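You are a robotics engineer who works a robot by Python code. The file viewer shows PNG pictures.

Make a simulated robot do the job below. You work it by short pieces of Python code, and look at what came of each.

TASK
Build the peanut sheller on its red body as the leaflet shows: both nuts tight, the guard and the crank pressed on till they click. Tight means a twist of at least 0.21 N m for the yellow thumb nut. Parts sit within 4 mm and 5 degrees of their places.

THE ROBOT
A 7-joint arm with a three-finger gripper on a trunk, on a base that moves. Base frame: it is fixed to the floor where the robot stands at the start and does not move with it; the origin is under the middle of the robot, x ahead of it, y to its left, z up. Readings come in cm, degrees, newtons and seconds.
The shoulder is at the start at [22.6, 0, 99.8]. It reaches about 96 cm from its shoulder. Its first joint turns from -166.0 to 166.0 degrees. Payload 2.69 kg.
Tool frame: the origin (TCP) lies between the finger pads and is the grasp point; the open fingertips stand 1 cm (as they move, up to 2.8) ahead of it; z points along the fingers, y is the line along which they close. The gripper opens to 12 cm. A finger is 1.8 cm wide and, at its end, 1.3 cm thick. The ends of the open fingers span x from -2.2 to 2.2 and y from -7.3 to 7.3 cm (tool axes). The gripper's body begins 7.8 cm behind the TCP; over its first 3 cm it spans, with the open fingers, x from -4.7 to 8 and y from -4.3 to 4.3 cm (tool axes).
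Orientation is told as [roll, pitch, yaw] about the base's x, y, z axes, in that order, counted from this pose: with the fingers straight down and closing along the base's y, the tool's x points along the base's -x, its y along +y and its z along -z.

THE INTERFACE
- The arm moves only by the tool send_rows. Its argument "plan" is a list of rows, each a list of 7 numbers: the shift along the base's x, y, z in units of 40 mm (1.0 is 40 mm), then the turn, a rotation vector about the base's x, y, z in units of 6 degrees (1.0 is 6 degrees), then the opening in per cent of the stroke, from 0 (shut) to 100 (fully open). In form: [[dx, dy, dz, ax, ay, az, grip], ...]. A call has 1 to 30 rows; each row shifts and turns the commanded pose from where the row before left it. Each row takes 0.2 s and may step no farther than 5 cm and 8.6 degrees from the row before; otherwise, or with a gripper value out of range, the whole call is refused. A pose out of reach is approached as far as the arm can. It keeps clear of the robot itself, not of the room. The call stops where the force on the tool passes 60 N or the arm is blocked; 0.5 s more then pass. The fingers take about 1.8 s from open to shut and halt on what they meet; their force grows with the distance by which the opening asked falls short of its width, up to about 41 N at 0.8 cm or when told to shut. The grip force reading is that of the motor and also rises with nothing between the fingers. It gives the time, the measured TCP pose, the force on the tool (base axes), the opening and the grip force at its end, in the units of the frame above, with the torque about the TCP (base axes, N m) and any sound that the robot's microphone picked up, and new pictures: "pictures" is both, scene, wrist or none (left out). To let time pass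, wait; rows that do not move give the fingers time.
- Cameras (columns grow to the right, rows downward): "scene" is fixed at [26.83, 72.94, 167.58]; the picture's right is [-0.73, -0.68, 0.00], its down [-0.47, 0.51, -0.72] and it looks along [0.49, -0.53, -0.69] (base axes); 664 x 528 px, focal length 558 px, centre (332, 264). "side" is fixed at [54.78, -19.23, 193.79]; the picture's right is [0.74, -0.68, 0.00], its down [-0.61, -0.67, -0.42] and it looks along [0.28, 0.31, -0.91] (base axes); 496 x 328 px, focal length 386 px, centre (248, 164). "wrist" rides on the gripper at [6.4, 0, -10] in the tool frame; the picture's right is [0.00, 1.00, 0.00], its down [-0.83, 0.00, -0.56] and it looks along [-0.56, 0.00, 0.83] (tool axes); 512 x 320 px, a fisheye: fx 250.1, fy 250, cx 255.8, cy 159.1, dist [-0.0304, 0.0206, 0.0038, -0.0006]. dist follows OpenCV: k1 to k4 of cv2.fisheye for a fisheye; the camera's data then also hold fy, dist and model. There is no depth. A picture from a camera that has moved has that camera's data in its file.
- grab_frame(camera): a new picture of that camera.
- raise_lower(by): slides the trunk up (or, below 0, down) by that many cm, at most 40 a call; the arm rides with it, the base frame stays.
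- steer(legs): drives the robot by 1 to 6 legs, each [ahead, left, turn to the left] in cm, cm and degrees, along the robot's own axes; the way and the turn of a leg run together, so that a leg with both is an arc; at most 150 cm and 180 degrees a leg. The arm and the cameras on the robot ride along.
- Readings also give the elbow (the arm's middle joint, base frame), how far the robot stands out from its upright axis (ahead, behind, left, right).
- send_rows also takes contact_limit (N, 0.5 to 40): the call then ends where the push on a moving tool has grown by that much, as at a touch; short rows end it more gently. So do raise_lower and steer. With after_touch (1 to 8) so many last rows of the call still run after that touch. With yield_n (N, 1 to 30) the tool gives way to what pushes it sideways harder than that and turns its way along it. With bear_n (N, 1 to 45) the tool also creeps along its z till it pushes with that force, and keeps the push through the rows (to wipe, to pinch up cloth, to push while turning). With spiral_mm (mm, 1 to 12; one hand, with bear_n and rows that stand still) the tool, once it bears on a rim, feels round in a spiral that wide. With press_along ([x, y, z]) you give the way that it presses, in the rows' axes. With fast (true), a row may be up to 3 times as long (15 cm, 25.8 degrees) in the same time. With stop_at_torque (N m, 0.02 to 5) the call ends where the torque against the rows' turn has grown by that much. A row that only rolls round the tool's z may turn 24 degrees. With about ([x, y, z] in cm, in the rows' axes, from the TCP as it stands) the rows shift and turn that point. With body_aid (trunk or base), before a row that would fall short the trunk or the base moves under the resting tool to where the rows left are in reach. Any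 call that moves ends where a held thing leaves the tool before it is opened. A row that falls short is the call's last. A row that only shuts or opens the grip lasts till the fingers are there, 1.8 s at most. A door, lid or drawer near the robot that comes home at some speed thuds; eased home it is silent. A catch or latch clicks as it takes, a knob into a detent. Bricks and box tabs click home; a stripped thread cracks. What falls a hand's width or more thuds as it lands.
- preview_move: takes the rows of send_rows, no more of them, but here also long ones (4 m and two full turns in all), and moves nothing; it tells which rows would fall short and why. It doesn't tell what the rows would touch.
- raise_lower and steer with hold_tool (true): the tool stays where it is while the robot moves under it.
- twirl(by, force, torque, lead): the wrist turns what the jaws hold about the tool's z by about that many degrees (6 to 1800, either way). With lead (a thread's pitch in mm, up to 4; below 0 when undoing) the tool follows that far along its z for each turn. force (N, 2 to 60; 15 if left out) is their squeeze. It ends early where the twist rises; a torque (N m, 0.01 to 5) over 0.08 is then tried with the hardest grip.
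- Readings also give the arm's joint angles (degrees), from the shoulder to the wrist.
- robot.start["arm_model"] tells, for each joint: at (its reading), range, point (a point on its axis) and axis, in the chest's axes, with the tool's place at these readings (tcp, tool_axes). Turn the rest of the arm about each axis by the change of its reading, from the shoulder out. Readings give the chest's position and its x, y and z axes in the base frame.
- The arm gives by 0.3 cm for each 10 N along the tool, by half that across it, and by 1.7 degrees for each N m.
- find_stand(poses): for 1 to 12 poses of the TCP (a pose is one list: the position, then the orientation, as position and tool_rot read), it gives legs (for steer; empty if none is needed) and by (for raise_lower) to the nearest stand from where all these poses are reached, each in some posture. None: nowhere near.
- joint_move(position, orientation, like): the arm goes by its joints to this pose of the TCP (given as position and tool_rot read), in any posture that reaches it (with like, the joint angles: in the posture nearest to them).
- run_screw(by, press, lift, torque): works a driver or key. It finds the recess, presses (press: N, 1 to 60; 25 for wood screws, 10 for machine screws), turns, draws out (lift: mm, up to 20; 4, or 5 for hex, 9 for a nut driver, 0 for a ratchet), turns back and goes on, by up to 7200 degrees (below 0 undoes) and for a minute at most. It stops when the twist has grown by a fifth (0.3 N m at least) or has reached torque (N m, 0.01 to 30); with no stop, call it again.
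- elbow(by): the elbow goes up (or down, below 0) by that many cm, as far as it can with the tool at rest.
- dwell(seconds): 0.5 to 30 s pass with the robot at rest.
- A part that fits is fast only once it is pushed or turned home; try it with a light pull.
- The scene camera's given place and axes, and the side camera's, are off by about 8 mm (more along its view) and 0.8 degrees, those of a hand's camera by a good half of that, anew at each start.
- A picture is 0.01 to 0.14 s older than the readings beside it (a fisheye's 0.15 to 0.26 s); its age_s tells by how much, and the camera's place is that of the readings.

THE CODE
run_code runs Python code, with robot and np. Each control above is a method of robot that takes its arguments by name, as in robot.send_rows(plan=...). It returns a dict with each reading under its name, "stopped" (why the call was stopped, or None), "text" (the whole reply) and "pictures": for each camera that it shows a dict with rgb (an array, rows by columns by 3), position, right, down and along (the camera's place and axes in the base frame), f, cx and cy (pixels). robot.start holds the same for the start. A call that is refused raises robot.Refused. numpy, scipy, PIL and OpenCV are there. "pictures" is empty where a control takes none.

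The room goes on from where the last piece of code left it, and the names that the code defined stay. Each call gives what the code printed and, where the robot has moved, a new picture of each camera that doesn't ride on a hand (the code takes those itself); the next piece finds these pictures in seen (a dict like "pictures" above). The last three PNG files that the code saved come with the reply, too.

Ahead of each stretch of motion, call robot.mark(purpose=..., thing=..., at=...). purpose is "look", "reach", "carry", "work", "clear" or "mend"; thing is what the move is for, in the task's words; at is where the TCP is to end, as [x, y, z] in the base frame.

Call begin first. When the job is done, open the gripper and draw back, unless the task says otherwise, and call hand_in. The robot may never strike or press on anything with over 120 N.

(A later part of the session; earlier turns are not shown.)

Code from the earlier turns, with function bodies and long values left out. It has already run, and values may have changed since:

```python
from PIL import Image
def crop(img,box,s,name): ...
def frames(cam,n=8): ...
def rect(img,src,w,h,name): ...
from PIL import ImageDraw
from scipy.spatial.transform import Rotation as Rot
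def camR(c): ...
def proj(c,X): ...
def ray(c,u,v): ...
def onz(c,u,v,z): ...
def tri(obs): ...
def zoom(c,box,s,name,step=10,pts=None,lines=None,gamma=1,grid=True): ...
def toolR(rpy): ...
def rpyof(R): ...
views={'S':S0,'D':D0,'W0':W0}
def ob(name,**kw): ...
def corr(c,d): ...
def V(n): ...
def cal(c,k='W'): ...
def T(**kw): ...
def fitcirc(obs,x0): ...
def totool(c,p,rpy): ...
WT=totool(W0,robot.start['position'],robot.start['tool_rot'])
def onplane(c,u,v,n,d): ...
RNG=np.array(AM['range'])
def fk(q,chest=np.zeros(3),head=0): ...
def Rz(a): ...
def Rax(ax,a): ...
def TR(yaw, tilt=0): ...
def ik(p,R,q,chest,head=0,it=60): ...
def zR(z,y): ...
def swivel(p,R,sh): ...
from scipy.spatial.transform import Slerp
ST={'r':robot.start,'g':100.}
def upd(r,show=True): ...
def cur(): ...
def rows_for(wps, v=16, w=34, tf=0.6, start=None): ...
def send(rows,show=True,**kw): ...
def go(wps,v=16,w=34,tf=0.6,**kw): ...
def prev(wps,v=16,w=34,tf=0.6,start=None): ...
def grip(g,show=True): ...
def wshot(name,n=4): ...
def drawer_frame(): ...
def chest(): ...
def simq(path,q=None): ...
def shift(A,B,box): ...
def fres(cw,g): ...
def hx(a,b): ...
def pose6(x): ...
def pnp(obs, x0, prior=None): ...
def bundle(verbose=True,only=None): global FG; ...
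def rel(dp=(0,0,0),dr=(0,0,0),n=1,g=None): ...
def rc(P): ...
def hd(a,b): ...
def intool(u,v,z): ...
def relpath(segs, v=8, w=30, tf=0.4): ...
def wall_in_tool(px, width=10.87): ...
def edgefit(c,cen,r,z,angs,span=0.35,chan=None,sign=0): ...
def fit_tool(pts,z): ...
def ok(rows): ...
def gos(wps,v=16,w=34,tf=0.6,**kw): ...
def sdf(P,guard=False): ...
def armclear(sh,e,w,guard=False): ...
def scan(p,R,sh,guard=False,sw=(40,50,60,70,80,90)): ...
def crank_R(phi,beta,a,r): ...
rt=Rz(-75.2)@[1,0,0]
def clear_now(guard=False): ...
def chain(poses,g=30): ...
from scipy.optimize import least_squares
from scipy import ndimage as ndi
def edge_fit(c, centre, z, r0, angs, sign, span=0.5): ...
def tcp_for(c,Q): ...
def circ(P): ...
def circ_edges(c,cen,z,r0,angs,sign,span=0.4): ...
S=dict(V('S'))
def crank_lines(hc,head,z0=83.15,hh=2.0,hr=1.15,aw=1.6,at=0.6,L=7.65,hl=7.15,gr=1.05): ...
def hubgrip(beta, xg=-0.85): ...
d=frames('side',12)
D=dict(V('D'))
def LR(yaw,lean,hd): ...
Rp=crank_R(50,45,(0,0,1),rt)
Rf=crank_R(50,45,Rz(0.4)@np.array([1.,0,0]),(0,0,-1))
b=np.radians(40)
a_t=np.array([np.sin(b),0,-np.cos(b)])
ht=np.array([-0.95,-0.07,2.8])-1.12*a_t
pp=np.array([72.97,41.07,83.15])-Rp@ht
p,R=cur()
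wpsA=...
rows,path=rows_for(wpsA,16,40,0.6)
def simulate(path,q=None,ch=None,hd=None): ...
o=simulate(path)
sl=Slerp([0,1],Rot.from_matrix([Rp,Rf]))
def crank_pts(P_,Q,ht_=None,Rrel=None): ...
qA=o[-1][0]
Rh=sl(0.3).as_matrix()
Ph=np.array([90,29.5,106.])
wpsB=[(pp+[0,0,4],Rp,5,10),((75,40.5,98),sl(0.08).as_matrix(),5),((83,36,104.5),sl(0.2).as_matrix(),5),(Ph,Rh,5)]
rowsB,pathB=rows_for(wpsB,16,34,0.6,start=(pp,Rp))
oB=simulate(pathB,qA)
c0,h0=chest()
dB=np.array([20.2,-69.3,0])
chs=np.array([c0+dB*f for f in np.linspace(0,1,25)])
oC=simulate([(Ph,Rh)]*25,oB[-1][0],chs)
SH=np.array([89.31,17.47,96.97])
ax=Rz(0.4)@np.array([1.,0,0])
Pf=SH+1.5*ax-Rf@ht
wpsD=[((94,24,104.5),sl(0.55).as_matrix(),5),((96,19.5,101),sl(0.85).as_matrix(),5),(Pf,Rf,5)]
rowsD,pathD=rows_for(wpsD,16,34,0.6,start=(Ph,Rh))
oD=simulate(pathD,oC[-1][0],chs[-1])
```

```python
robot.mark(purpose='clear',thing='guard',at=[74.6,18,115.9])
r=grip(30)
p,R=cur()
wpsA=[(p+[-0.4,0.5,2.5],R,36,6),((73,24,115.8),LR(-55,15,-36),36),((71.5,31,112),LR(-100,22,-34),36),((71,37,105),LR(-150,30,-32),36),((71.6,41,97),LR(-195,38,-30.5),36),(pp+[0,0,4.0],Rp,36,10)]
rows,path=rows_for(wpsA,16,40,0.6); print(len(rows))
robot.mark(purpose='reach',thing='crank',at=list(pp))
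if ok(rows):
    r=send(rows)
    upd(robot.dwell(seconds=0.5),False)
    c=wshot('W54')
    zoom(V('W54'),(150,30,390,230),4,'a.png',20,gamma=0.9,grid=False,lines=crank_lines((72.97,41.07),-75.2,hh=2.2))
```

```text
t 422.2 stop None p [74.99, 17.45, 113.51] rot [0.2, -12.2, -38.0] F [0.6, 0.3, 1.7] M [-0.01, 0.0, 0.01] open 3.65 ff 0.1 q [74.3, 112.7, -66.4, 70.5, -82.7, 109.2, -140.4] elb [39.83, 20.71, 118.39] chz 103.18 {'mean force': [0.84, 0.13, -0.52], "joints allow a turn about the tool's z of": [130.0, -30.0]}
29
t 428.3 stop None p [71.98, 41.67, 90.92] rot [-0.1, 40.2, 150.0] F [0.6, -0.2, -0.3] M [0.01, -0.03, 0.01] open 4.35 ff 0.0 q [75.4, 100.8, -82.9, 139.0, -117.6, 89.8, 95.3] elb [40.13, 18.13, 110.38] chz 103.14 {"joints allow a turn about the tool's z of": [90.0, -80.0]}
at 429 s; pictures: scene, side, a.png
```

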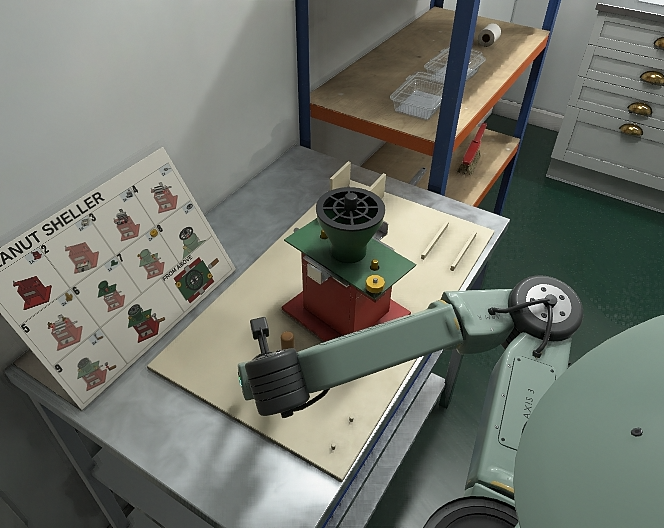

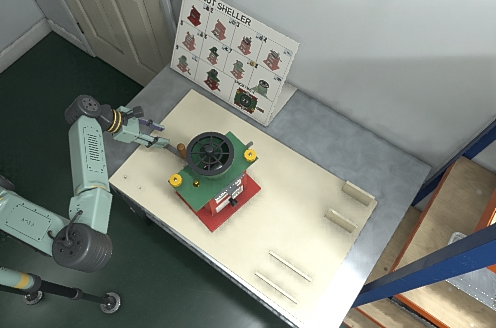

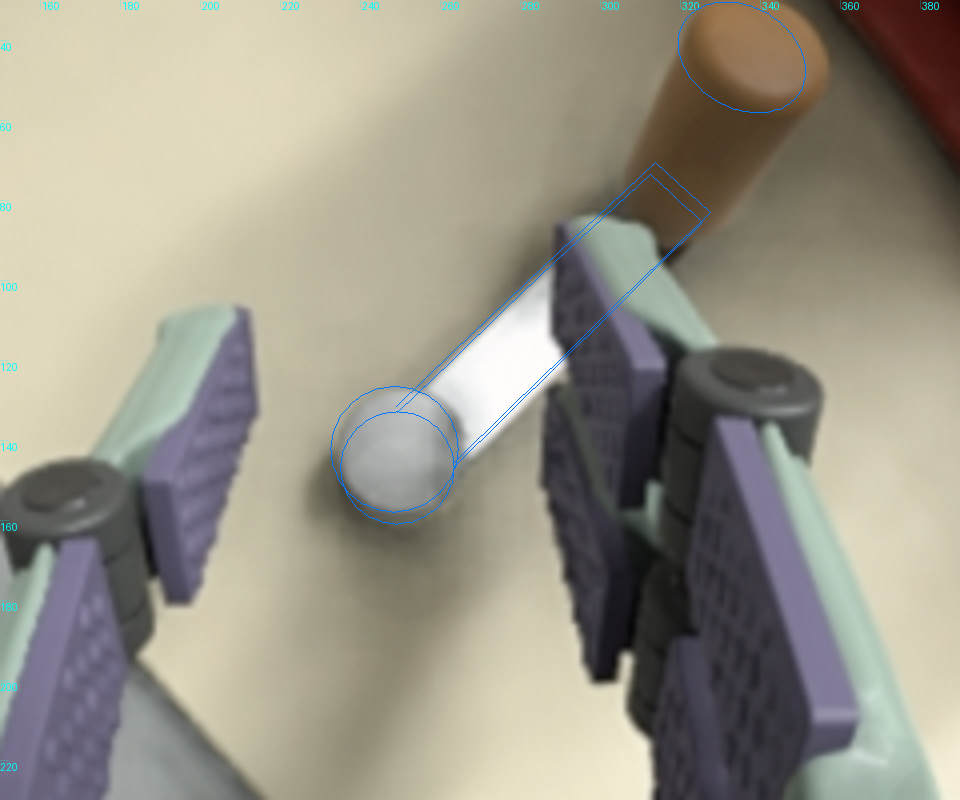

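```python
W=V('W54'); p,R=cur()
hc=onz(W,249.0,140.9,85.35); hdl=onz(W,338.5,42,90.3); print(hc,hdl,np.degrees(np.arctan2(*(hdl-hc)[[1,0]])),np.linalg.norm((hdl-hc)[:2]))
tg=np.array([hc[0],hc[1],83.15])-R@ht; d=tg-p; print(tg,d)
rows=rel((d[0],d[1],-1.6),n=2,g=34)+rel((0,0,-1.2),n=2,g=32)+rel((0,0,d[2]+2.8),n=4,g=32)
r=send(rows,contact_limit=3)
upd(robot.dwell(seconds=0.5))
c=wshot('W55')
zoom(V('W55'),(150,30,390,230),4,'a.png',20,gamma=0.9,grid=False,lines=crank_lines(hc,-75.2,hh=2.2))
```

```text
[73.035 41.001 85.35 ] [74.968 33.408 90.3  ] -75.72167667459888 7.8355961616198355
[72.056 41.476 87.022] [ 0.086 -0.184 -3.918]
t 431.1 stop None p [72.14, 41.53, 86.9] rot [-0.1, 40.2, 150.1] F [-0.7, -0.1, 0.3] M [0.02, 0.01, 0.0] open 3.87 ff 0.1 q [74.9, 98.3, -89.6, 139.7, -124.3, 88.3, 97.4] elb [40.23, 18.06, 108.29] chz 103.14 {"joints allow a turn about the tool's z of": [100.0, -80.0]}
t 431.6 stop None p [72.13, 41.53, 86.93] rot [-0.1, 40.2, 150.1] F [-0.8, 0.0, -0.4] M [-0.01, 0.0, 0.0] open 3.84 ff 0.1 q [74.9, 98.3, -89.5, 139.7, -124.3, 88.3, 97.3] elb [40.23, 18.06, 108.29] chz 103.14 {'mean force': [-0.26, -0.38, 0.0]}
at 432 s; pictures: scene, side, a.png
```

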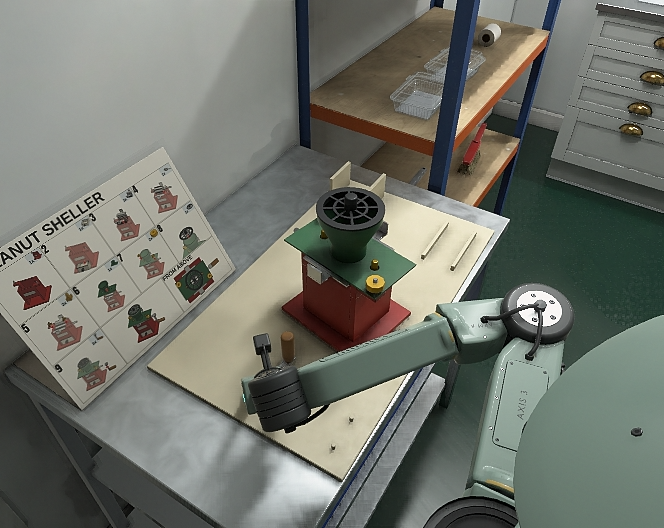

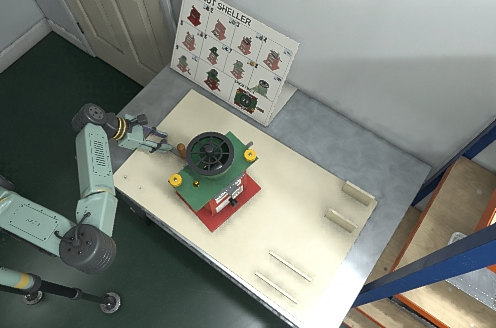

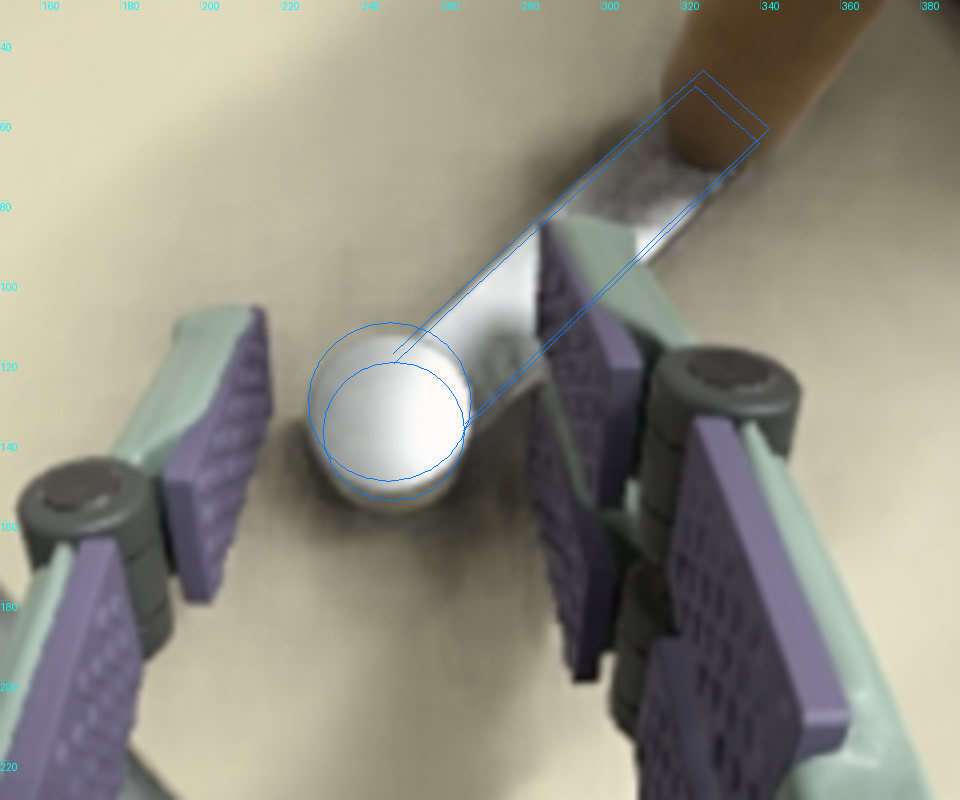

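```python
W=V('W55'); p,R=cur()
hc=onz(W,247.0,131.8,85.35); hb=np.array([hc[0],hc[1],83.15]); print(hc,R.T@(hb-p),ht)
d=hb-R@ht-p; d[2]=0; print(d)
r=send(rel(d,n=1,g=28)+[[0,0,0,0,0,0,5.0]])
upd(robot.dwell(seconds=0.5))
c=wshot('W56')
zoom(V('W56'),(150,30,390,230),4,'a.png',20,gamma=0.9,grid=False,lines=crank_lines(hc,-75.5,hh=2.2))
```

```text
[72.959 41.067 85.35 ] [-1.715 -0.006  3.5  ] [-1.67  -0.07   3.658]
[-0.15   0.012  0.   ]
t 432.5 stop None p [71.93, 41.54, 87.04] rot [-0.1, 40.2, 150.1] F [-0.6, -0.4, 0.9] M [-0.01, -0.01, -0.01] open 2.37 ff 33.5 q [75.1, 98.3, -89.5, 140.0, -124.3, 88.4, 97.4] elb [40.22, 18.01, 108.49] chz 103.15 {"joints allow a turn about the tool's z of": [100.0, -80.0]}
t 433.0 stop None p [71.93, 41.54, 87.04] rot [-0.1, 40.2, 150.1] F [0.4, -0.5, 0.6] M [0.03, -0.02, 0.02] open 2.37 ff 41.0 q [75.1, 98.3, -89.5, 140.0, -124.3, 88.4, 97.4] elb [40.22, 18.01, 108.49] chz 103.15 {'mean force': [-0.18, 0.67, 0.37]}
at 433 s; pictures: scene, side, a.png
```

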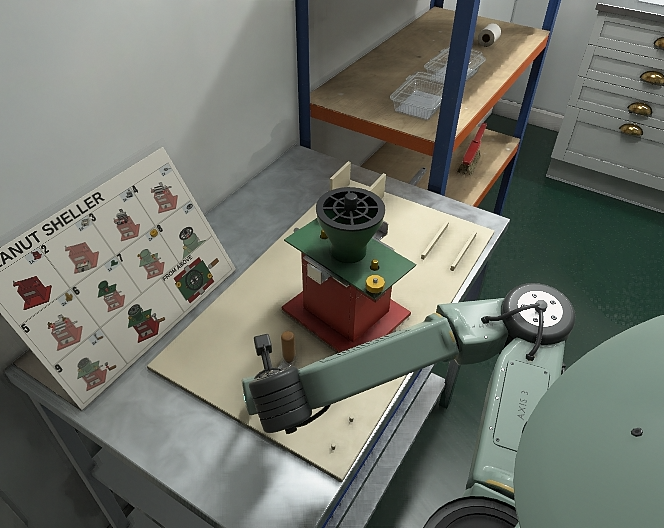

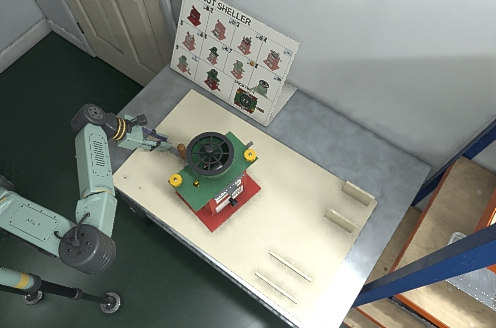

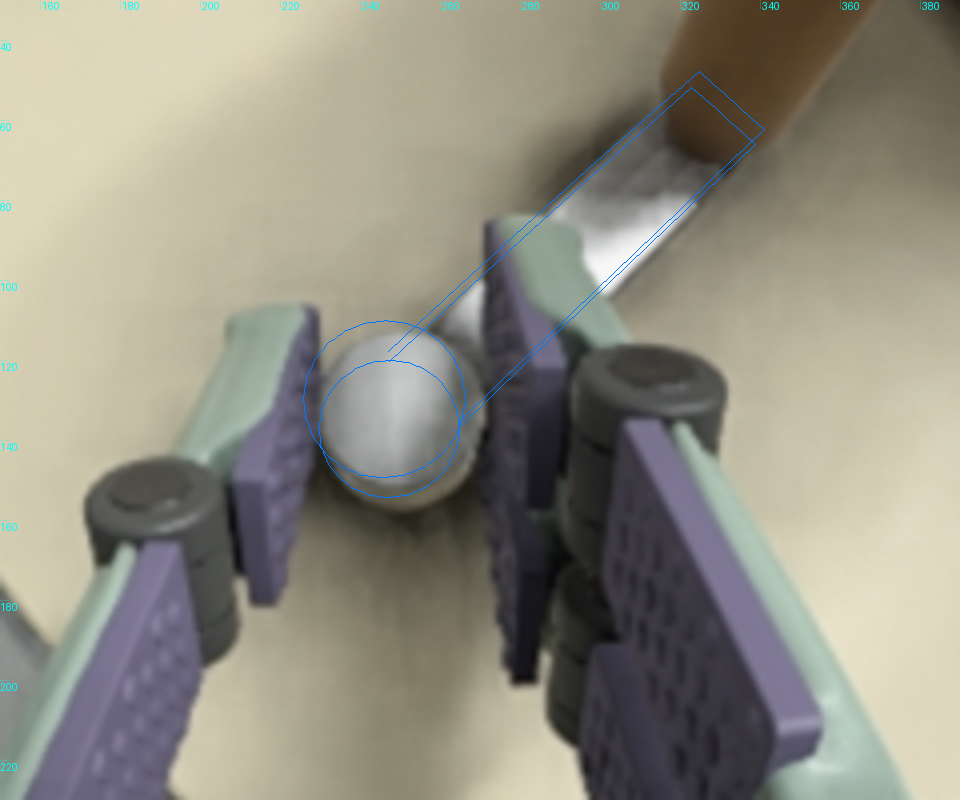

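```python
W=V('W56'); p,R=cur(); Pk,Rk=p.copy(),R.copy()
hc=onz(W,250.0,130.3,85.35); hb=np.array([hc[0],hc[1],83.15]); ht2=R.T@(hb-p); print(hc,ht2)
Image.fromarray(views['W56']['rgb']).resize((1024,640),Image.BICUBIC).save('b.png')
robot.mark(purpose='carry',thing='crank',at=[91.5,16.7,97.7])
r=send(relpath([((0,0,2.5),None,5)],v=5))
upd(robot.dwell(seconds=0.5))
c=wshot('W57')
Image.fromarray(views['W57']['rgb']).resize((1024,640),Image.BICUBIC).save('c.png')
a=np.hstack([views['W56']['rgb'][0:170,210:400],views['W57']['rgb'][0:170,210:400]]); Image.fromarray(a).resize((1330,595),Image.BICUBIC).save('a.png')
```

```text
[72.804 40.898 85.35 ] [-1.688  0.127  3.667]
t 434.4 stop None p [71.75, 41.51, 89.46] rot [-0.1, 40.0, 149.9] F [0.6, 0.0, -1.9] M [0.07, 0.04, -0.02] open 2.37 ff 40.6 q [75.7, 100.6, -85.1, 139.5, -119.4, 88.7, 96.1] elb [39.75, 18.0, 110.18] chz 102.97 {"joints allow a turn about the tool's z of": [90.0, -80.0]}
t 434.9 stop None p [71.75, 41.51, 89.44] rot [-0.1, 40.0, 149.9] F [0.2, 1.2, -1.4] M [0.11, 0.03, 0.02] open 2.37 ff 41.2 q [75.7, 100.6, -85.2, 139.5, -119.4, 88.7, 96.1] elb [39.75, 18.0, 110.18] chz 102.97 {'mean force': [0.33, -0.04, -1.42]}
at 435 s; pictures: scene, side, b.png, c.png, a.png
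```

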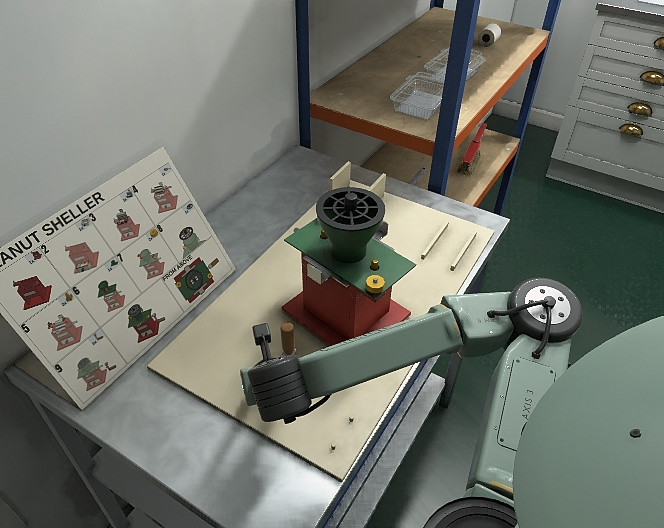

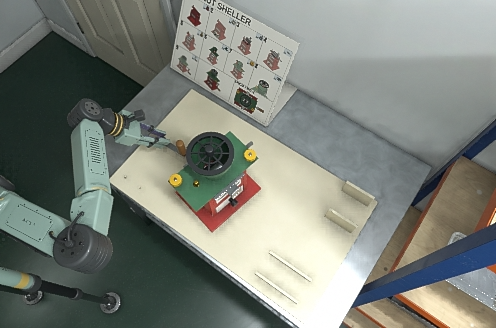

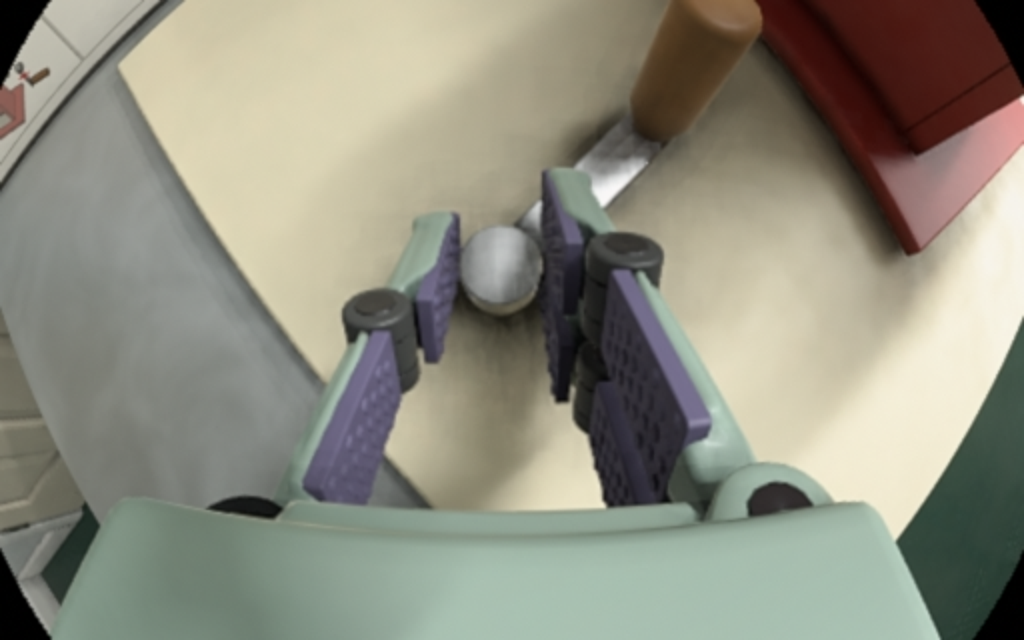

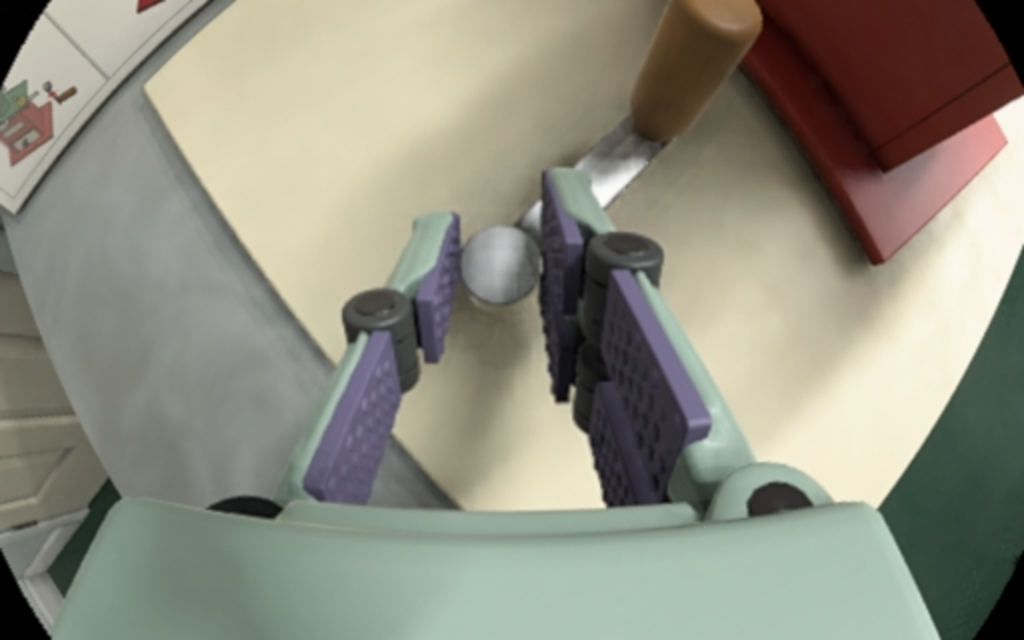

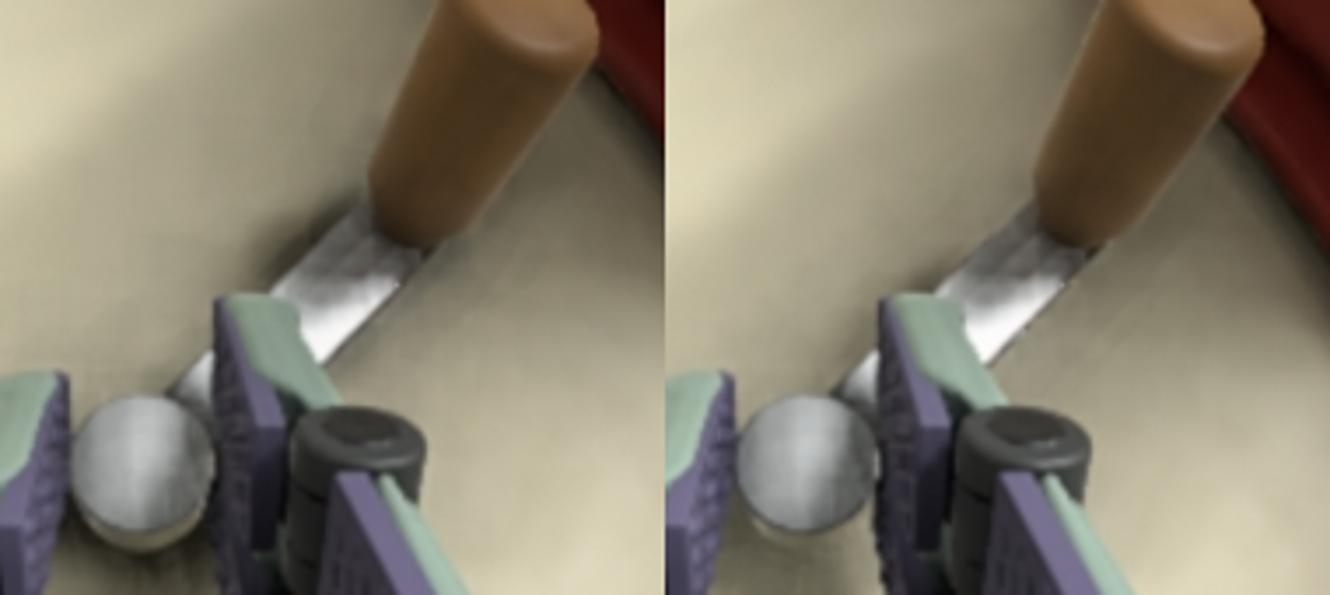

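```python
a_t=Rk.T@np.array([0,0,1.]); 
htop=onplane(cal(WT),250.0,130.3,a_t,85.35-Pk[2]); ht2=htop-2.2*a_t; print(htop,ht2,a_t)
p,R=cur()
wpsB=[((72.5,41.4,93),Rp,5),((75.5,40.5,98.5),sl(0.08).as_matrix(),5),((83,36,104.5),sl(0.2).as_matrix(),5),(Ph,Rh,5)]
rows,path=rows_for(wpsB,15,32,0.6); print(len(rows),min(float(sdf(crank_pts(P_,Q),True).min()-1.1) for P_,Q in path))
if ok(rows):
    r=send(rows); print(clear_now(True))
    c=wshot('W58'); Image.fromarray(views['W58']['rgb']).resize((1024,640),Image.BICUBIC).save('a.png')
    c0,h0=chest(); chs=np.array([c0+dB*f for f in np.linspace(0,1,25)])
    oC=simulate([cur()]*25,None,chs)
    for (q,e,el,w,cl),c in list(zip(oC,chs))[::3]: print(np.round(c,1),np.round(q),round(e,2),np.round(el),round(cl,1))
```

```text
[-0.323 -0.074  1.94 ] [-1.743 -0.071  3.62 ] [ 0.645 -0.001 -0.764]
14 3.310983543396165
t 438.1 stop None p [90.03, 29.46, 106.05] rot [-7.8, 12.6, 164.1] F [-0.5, 1.0, -0.6] M [0.06, 0.06, -0.03] open 2.37 ff 40.8 q [52.4, 106.5, -72.5, 56.9, -82.9, 98.7, 23.7] elb [51.24, 26.41, 114.56] chz 102.97 {"joints allow a turn about the tool's z of": [150.0, -190.0]}
7.328968957361776
[ 17.6  51.6 103. ] [ 52. 107. -72.  57. -83.  99.  24.] 0.0 [ 51.  27. 114.] 7.4
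[ 20.1  43.  103. ] [ 54. 107. -71.  74. -81.  98.  39.] 0.0 [ 53.  17. 114.] 5.7
[ 22.7  34.3 103. ] [ 52. 108. -70.  84. -79.  97.  52.] 0.0 [ 56.  10. 115.] 4.8
[ 25.2  25.7 103. ] [ 47. 110. -70.  91. -77.  96.  64.] 0.0 [ 61.   4. 116.] 5.1
[ 27.7  17.  103. ] [ 39. 112. -71.  94. -76.  95.  75.] 0.0 [ 65.  -1. 118.] 6.3
[ 30.2   8.3 103. ] [ 29. 115. -74.  93. -76.  95.  85.] 0.0 [ 70.  -4. 119.] 7.6
[ 32.8  -0.3 103. ] [ 16. 117. -78.  89. -76.  95.  92.] 0.0 [ 74.  -6. 120.] 8.8
[ 35.3  -9.  103. ] [  2. 118. -82.  81. -77.  95.  96.] 0.0 [ 77.  -7. 120.] 9.5
[ 37.8 -17.7 103. ] [-14. 118. -88.  68. -79.  96.  98.] 0.0 [ 78.  -7. 120.] 9.6
at 438 s; pictures: scene, side, a.png
```

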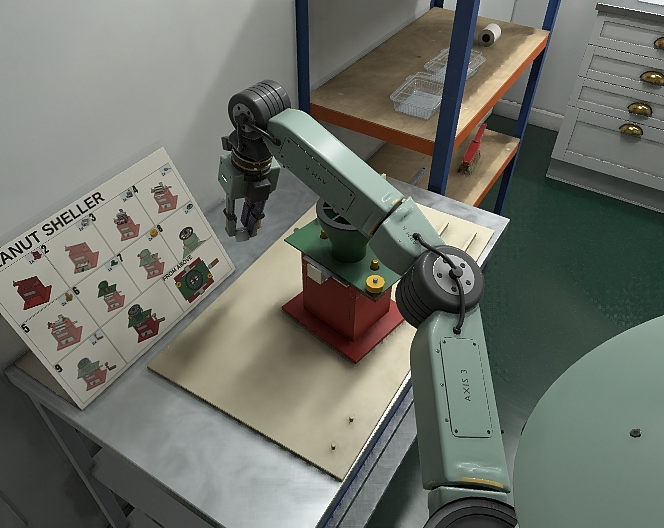

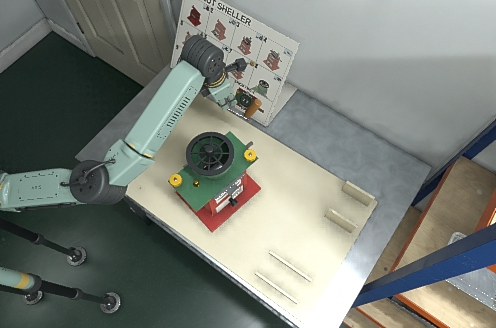

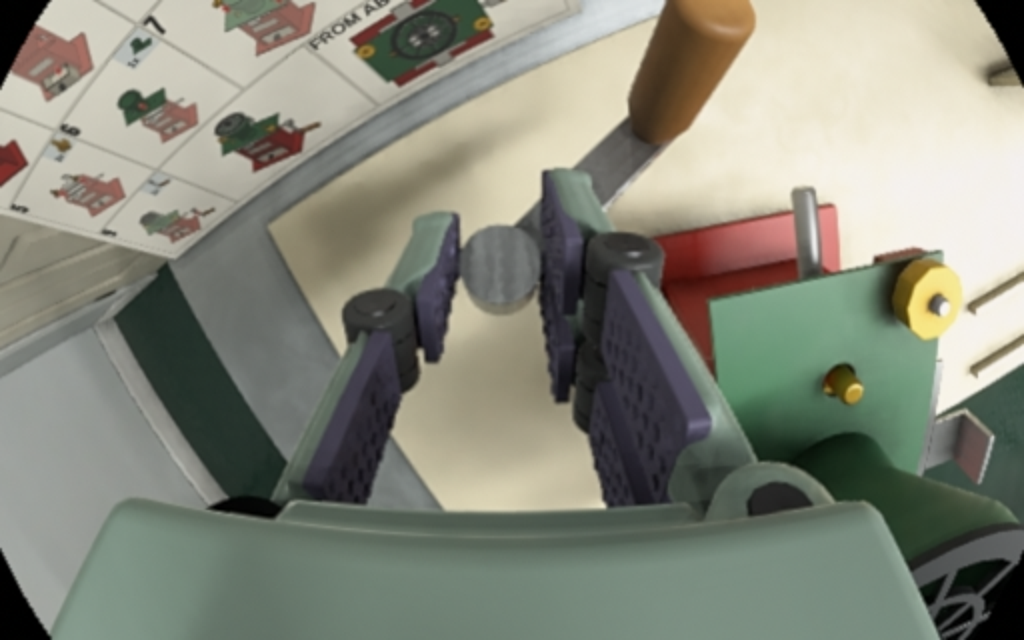

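```python
p,R=cur(); c0,h0=chest(); J=fk(np.array(ST['r']['joint angles']),c0,h0)[2]; sh0=J[1]; print(sh0,J[3])
for f in (0,0.12,0.25,0.37,0.5,0.75,1):
    sh=sh0+dB*f; w=p-23.54*R[:,2]
    print(f,' '.join('%d:z%.0f m%.0f c%.1f |'%(x[0],x[1][2],x[5],armclear(sh,x[1],w,True)) for x in swivel(p,R,sh) if x[0] in (60,70,80,90,100,110)))
```

```text
[ 27.6    51.665 102.97 ] [ 51.203  26.662 114.21 ]
0 60:z122 m-0 c12.1 | 70:z120 m5 c11.2 | 80:z118 m9 c10.0 | 90:z116 m14 c8.4 | 100:z114 m15 c6.9 | 110:z111 m10 c5.4 |
0.12 60:z124 m-3 c11.4 | 70:z122 m3 c10.0 | 80:z119 m9 c8.5 | 90:z116 m14 c6.9 | 100:z113 m14 c4.7 | 110:z110 m8 c2.3 |
0.25 60:z126 m-5 c10.8 | 70:z122 m2 c9.2 | 80:z119 m8 c7.4 | 90:z116 m15 c5.3 | 100:z113 m13 c3.2 | 110:z109 m6 c0.5 |
0.37 60:z126 m-6 c10.5 | 70:z123 m1 c8.9 | 80:z119 m8 c7.1 | 90:z116 m15 c4.9 | 100:z112 m11 c2.7 | 110:z109 m4 c-0.0 |
0.5 60:z126 m-6 c10.5 | 70:z123 m1 c8.9 | 80:z120 m8 c7.3 | 90:z116 m15 c5.4 | 100:z112 m9 c3.3 | 110:z109 m2 c0.5 |
0.75 60:z126 m-6 c10.8 | 70:z123 m1 c9.8 | 80:z119 m8 c8.6 | 90:z116 m12 c7.3 | 100:z112 m5 c5.2 | 110:z109 m-1 c3.0 |
1 60:z124 m-2 c10.7 | 70:z121 m3 c10.0 | 80:z119 m9 c9.2 | 90:z116 m11 c7.9 | 100:z113 m5 c6.2 | 110:z111 m-0 c4.3 |
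at 438 s; pictures: none, as the robot has not moved
```

```python
r=robot.steer(legs=[[3.6,-12.5,0]],hold_tool=True); upd(r); print(r['robot x, y, heading'], clear_now(True))
c0,h0=chest(); J=fk(np.array(ST['r']['joint angles']),c0,h0)[2]; p,R=cur()
print(min((np.linalg.norm(x[1]-J[3]),x[0]) for x in swivel(p,R,J[1])))
```

```text
t 441.4 stop None p [90.07, 29.45, 106.06] rot [-7.7, 12.7, 164.3] F [-0.1, -0.2, -2.5] M [0.05, 0.02, 0.02] open 2.37 ff 41.0 q [53.6, 107.2, -70.7, 78.8, -79.5, 97.2, 44.9] elb [54.12, 13.58, 114.9] chz 103.07 {}
[8.36, 39.13, 0.0] 5.3664639799510025
(np.float64(0.5090370512836794), 95)
at 441 s; pictures: scene, side
```

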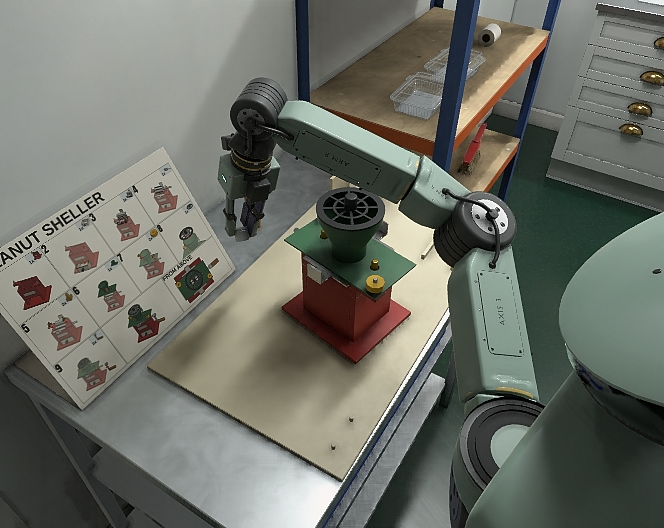

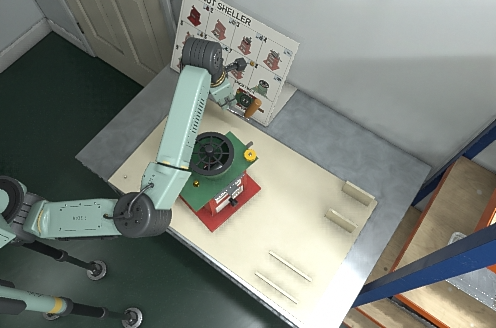

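```python
r=robot.steer(legs=[[17.2,-57.2,0]],hold_tool=True); upd(r); print(r['robot x, y, heading'], clear_now(True))
upd(robot.dwell(seconds=0.5),False)
c=wshot('W59',6); Image.fromarray(views['W59']['rgb']).resize((1024,640),Image.BICUBIC).save('a.png')
zoom(V('W59'),(370,70,450,160),10,'b.png',10,gamma=0.9,grid=False,pts=[SH,SH-[3,0.02,0]])
a=np.hstack([views['W56']['rgb'][0:170,210:400],views['W59']['rgb'][0:170,210:400]]); Image.fromarray(a).resize((1330,595),Image.BICUBIC).save('c.png')
```

```text
t 453.7 stop None p [90.17, 29.58, 106.06] rot [-7.7, 12.7, 164.1] F [-0.2, -0.3, -0.5] M [0.06, 0.06, -0.01] open 2.37 ff 41.4 q [-14.3, 118.7, -89.0, 67.8, -77.3, 95.8, 98.0] elb [78.23, -6.37, 120.39] chz 102.9 {}
[26.03, -17.77, -0.3] 9.795019440317002
at 454 s; pictures: scene, side, a.png, b.png, c.png
```

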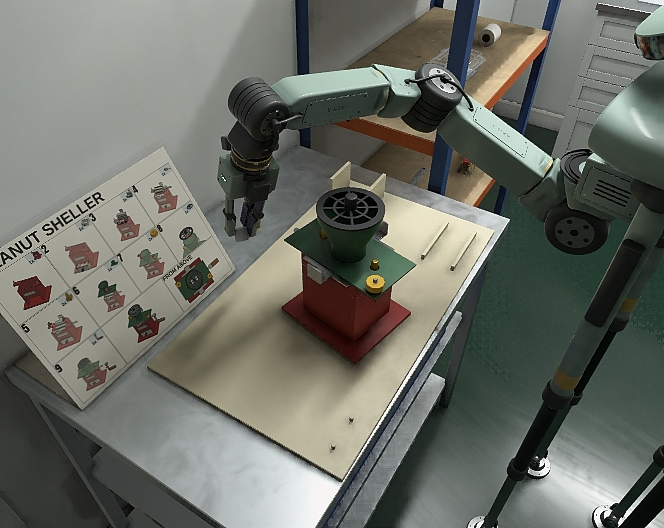

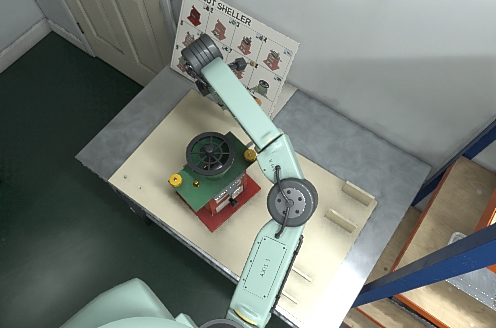

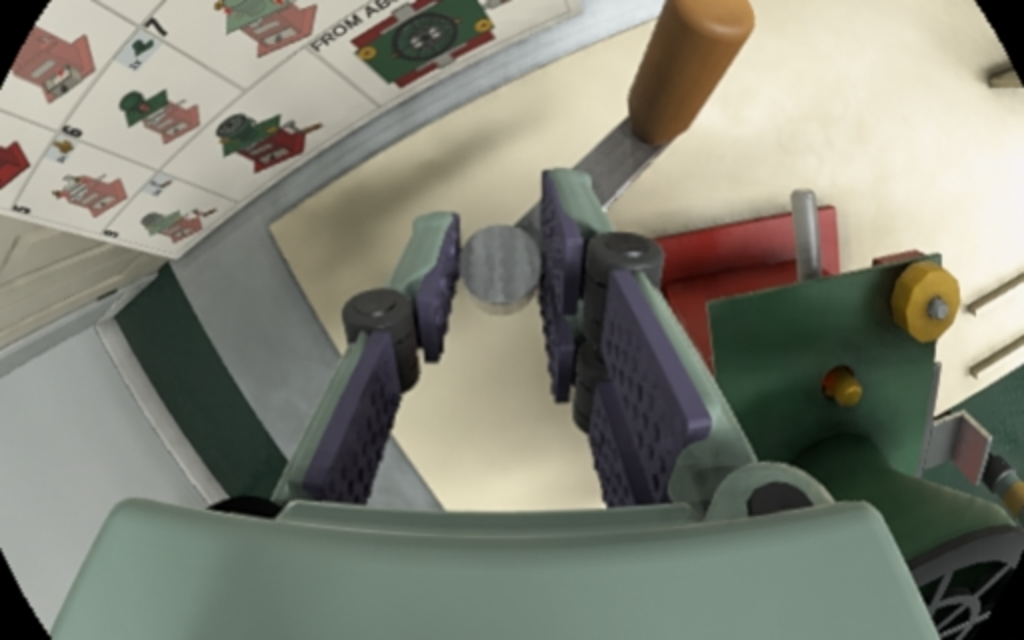

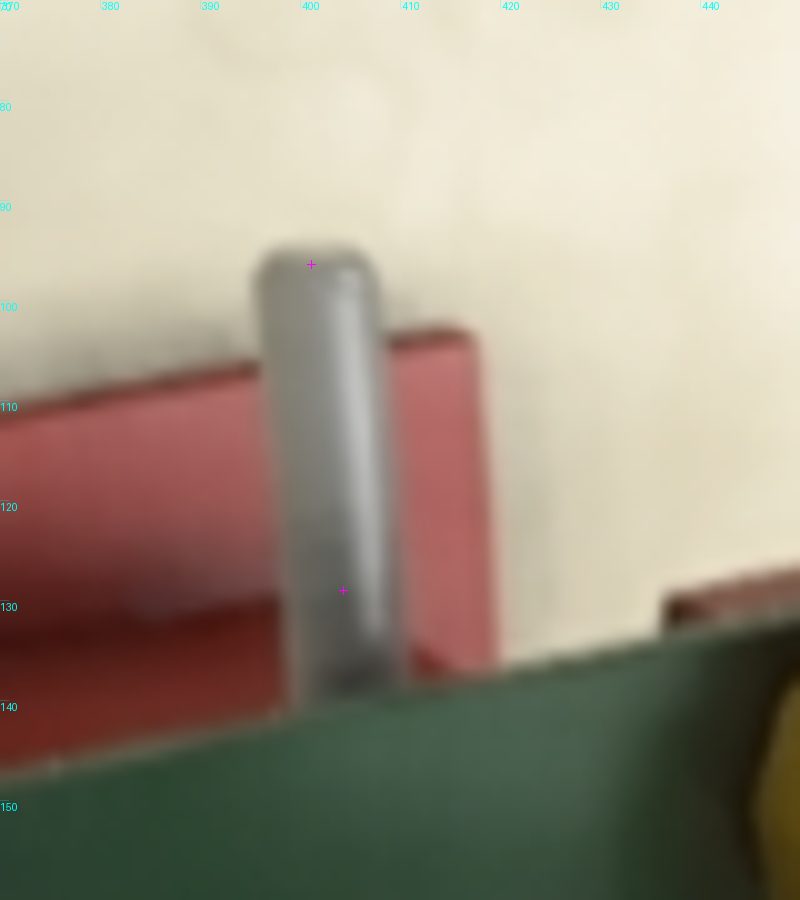

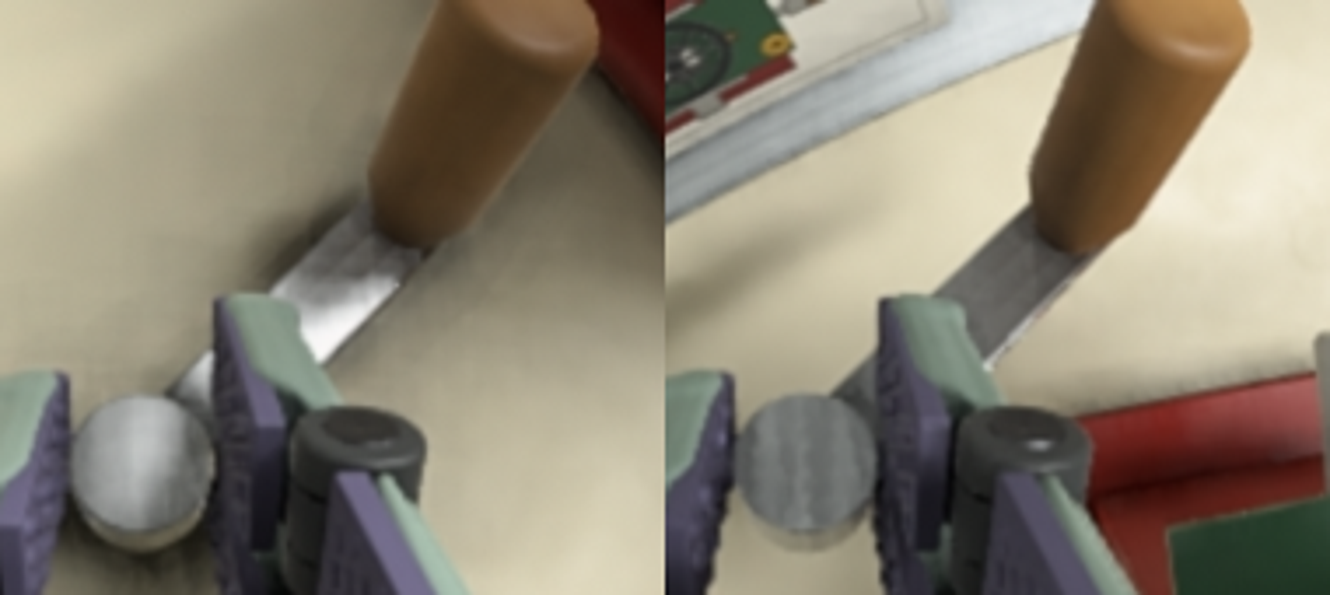

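```python
import cv2
WC=cal(WT)
def handle_edge(name):
    im=views[name]['rgb'].astype(float); im=cv2.resize(im[0:90,300:400],None,fx=4,fy=4,interpolation=cv2.INTER_CUBIC)
    r_,g_,b_=im[...,0],im[...,1],im[...,2]
    m=((r_-b_)/(r_+1)>0.38)&(g_/(r_+1)>0.5)&(g_/(r_+1)<0.85)
    lab,n=ndi.label(ndi.binary_opening(m,iterations=3)); m=lab==lab[35*4,45*4]; m=ndi.binary_fill_holes(m)
    cs,_=cv2.findContours(m.astype(np.uint8),cv2.RETR_EXTERNAL,cv2.CHAIN_APPROX_NONE); c=max(cs,key=len)[:,0,:].astype(float)
    c=c[c[:,1]>3]; return np.c_[(c[:,0]+0.5)/4+300,(c[:,1]+0.5)/4][::4]
from scipy.spatial import ConvexHull
def handle_model(hb_t,a,r,L,gr,h0,h1,ch):
    t=np.cross(a,r); an=np.linspace(0,2*np.pi,40,endpoint=False); ring=np.outer(np.cos(an),r)+np.outer(np.sin(an),t); c=hb_t+L*r; P=[]
    for h,rr in [(h0,gr-ch*0.6),(h0+ch*1.5,gr),(h1-ch,gr),(h1-0.3*ch,gr-0.3*ch),(h1,gr-ch)]: P.append(c+h*a+rr*ring)
    return np.vstack(P)
def hull_res(P,E):
    H=ConvexHull(proj(WC,P)); return (E@H.equations[:,:2].T+H.equations[:,2]).max(1)
E56=handle_edge('W56'); E59=handle_edge('W59')
r0_t=Rk.T@np.array([np.cos(np.radians(-75.6)),np.sin(np.radians(-75.6)),0])
f=lambda x:hull_res(handle_model(ht2,a_t,Rax(a_t,x[0])@r0_t,x[1],x[2],x[3],x[4],x[5]),E56)
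o56=least_squares(f,[0,7.8,1.1,0.6,7.2,0.3],loss='soft_l1',diff_step=1e-3,x_scale=[1,.1,.1,.1,.1,.1]); print(o56.x,np.std(o56.fun))
r_t=Rax(a_t,o56.x[0])@r0_t; HM=o56.x[1:]
piv=ht2+1.65*a_t
def crank_now(name,full=False):
    E=handle_edge(name)
    def f(x):
        Q=Rot.from_rotvec(np.radians(x if full else [0,x[0],0])).as_matrix(); return hull_res((handle_model(ht2,a_t,r_t,*HM)-piv)@Q.T+piv,E)
    o=least_squares(f,[0.1,0.1,0.1] if full else [0.1],loss='soft_l1'); return o.x,np.std(o.fun)
for k in ('W56','W57','W58','W59'): print(k,crank_now(k),crank_now(k,True))
im=Image.fromarray(views['W59']['rgb'][0:90,300:400]).resize((800,720),Image.BICUBIC); dr=ImageDraw.Draw(im)
for u,v in E59: dr.point(((u-300)*8,v*8),fill=(0,255,255))
for u,v in E56: dr.point(((u-300)*8,v*8),fill=(255,0,0))
im.save('a.png')
```

```text
[ 1.487  8.48   1.332 -0.424  7.162  0.964] 7.956676901723707
W56 (array([0.772]), np.float64(7.75449368757403)) (array([2.599, 1.975, 1.033]), np.float64(7.2784018341725245))
W57 (array([0.395]), np.float64(13.86422511777659)) (array([1.777, 1.121, 1.177]), np.float64(13.64609981688007))
W58 (array([-3.898]), np.float64(1.757996088987041)) (array([ 0.495, -2.567, -0.84 ]), np.float64(1.0587810357320284))
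W59 (array([-4.333]), np.float64(1.8348699406064948)) (array([ 0.408, -3.013, -0.893]), np.float64(1.0942467447790674))
at 454 s; pictures: a.png
```

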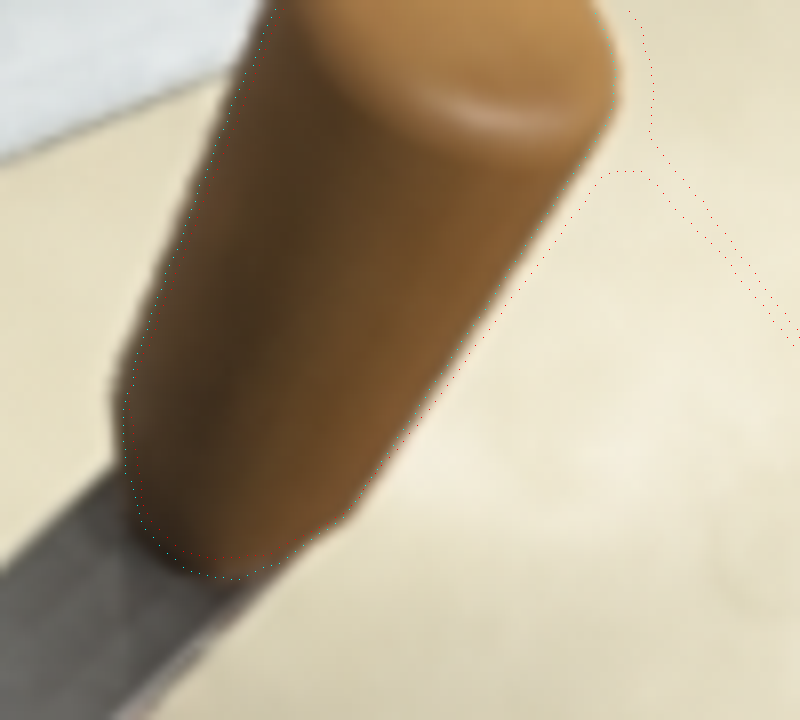

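```python
_he=handle_edge
def handle_edge2(name):
    E=_he(name); bad=(E[:,0]>375)&(E[:,1]>14)&(E[:,0]-375>-(E[:,1]-24)*0.8) if name in('W56','W57') else np.zeros(len(E),bool)
    bad|=(E[:,0]>383)
    if name in('W56','W57'): bad|=(E[:,0]>376)&(E[:,1]>14)
    return E[~bad]
E56=handle_edge2('W56')
f=lambda x:hull_res(handle_model(ht2,a_t,Rax(a_t,x[0])@r0_t,x[1],x[2],x[3],x[4],x[5]),E56)
o56=least_squares(f,[0.1,7.8,1.1,0.6,7.2,0.3],loss='soft_l1',f_scale=0.5,bounds=([-5,7,0.9,0.4,6.9,0.1],[5,8.6,1.4,0.8,7.5,0.6])); print(o56.x,np.std(o56.fun),np.median(np.abs(o56.fun)))
r_t=Rax(a_t,o56.x[0])@r0_t; HM=o56.x[1:]
def crank_now(name,full=False):
    E=handle_edge2(name)
    def f(x):
        Q=Rot.from_rotvec(np.radians(x if full else [0,x[0],0])).as_matrix(); return hull_res((handle_model(ht2,a_t,r_t,*HM)-piv)@Q.T+piv,E)
    o=least_squares(f,[0.1,0.1,0.1] if full else [0.1],loss='soft_l1',f_scale=0.5); return o.x,round(float(np.median(np.abs(o.fun))),2)
for k in ('W56','W57','W58','W59'): print(k,crank_now(k),crank_now(k,True))
a=np.hstack([views['W56']['rgb'][100:165,220:280],views['W59']['rgb'][100:165,220:280]]); Image.fromarray(a).resize((1200,650),Image.BICUBIC).save('c.png')
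```

```text
[1.614 8.071 1.166 0.4   7.5   0.557] 0.6850633432729826 0.3917378898414938
W56 (array([0.102]), 0.4) (array([0.216, 0.171, 0.066]), 0.41)
W57 (array([0.309]), 0.67) (array([0.59 , 0.336, 0.273]), 0.7)
W58 (array([-2.719]), 0.27) (array([ 0.4  , -2.44 ,  0.056]), 0.26)
W59 (array([-3.18]), 0.36) (array([ 0.488, -2.858,  0.074]), 0.3)
at 454 s; pictures: c.png
```

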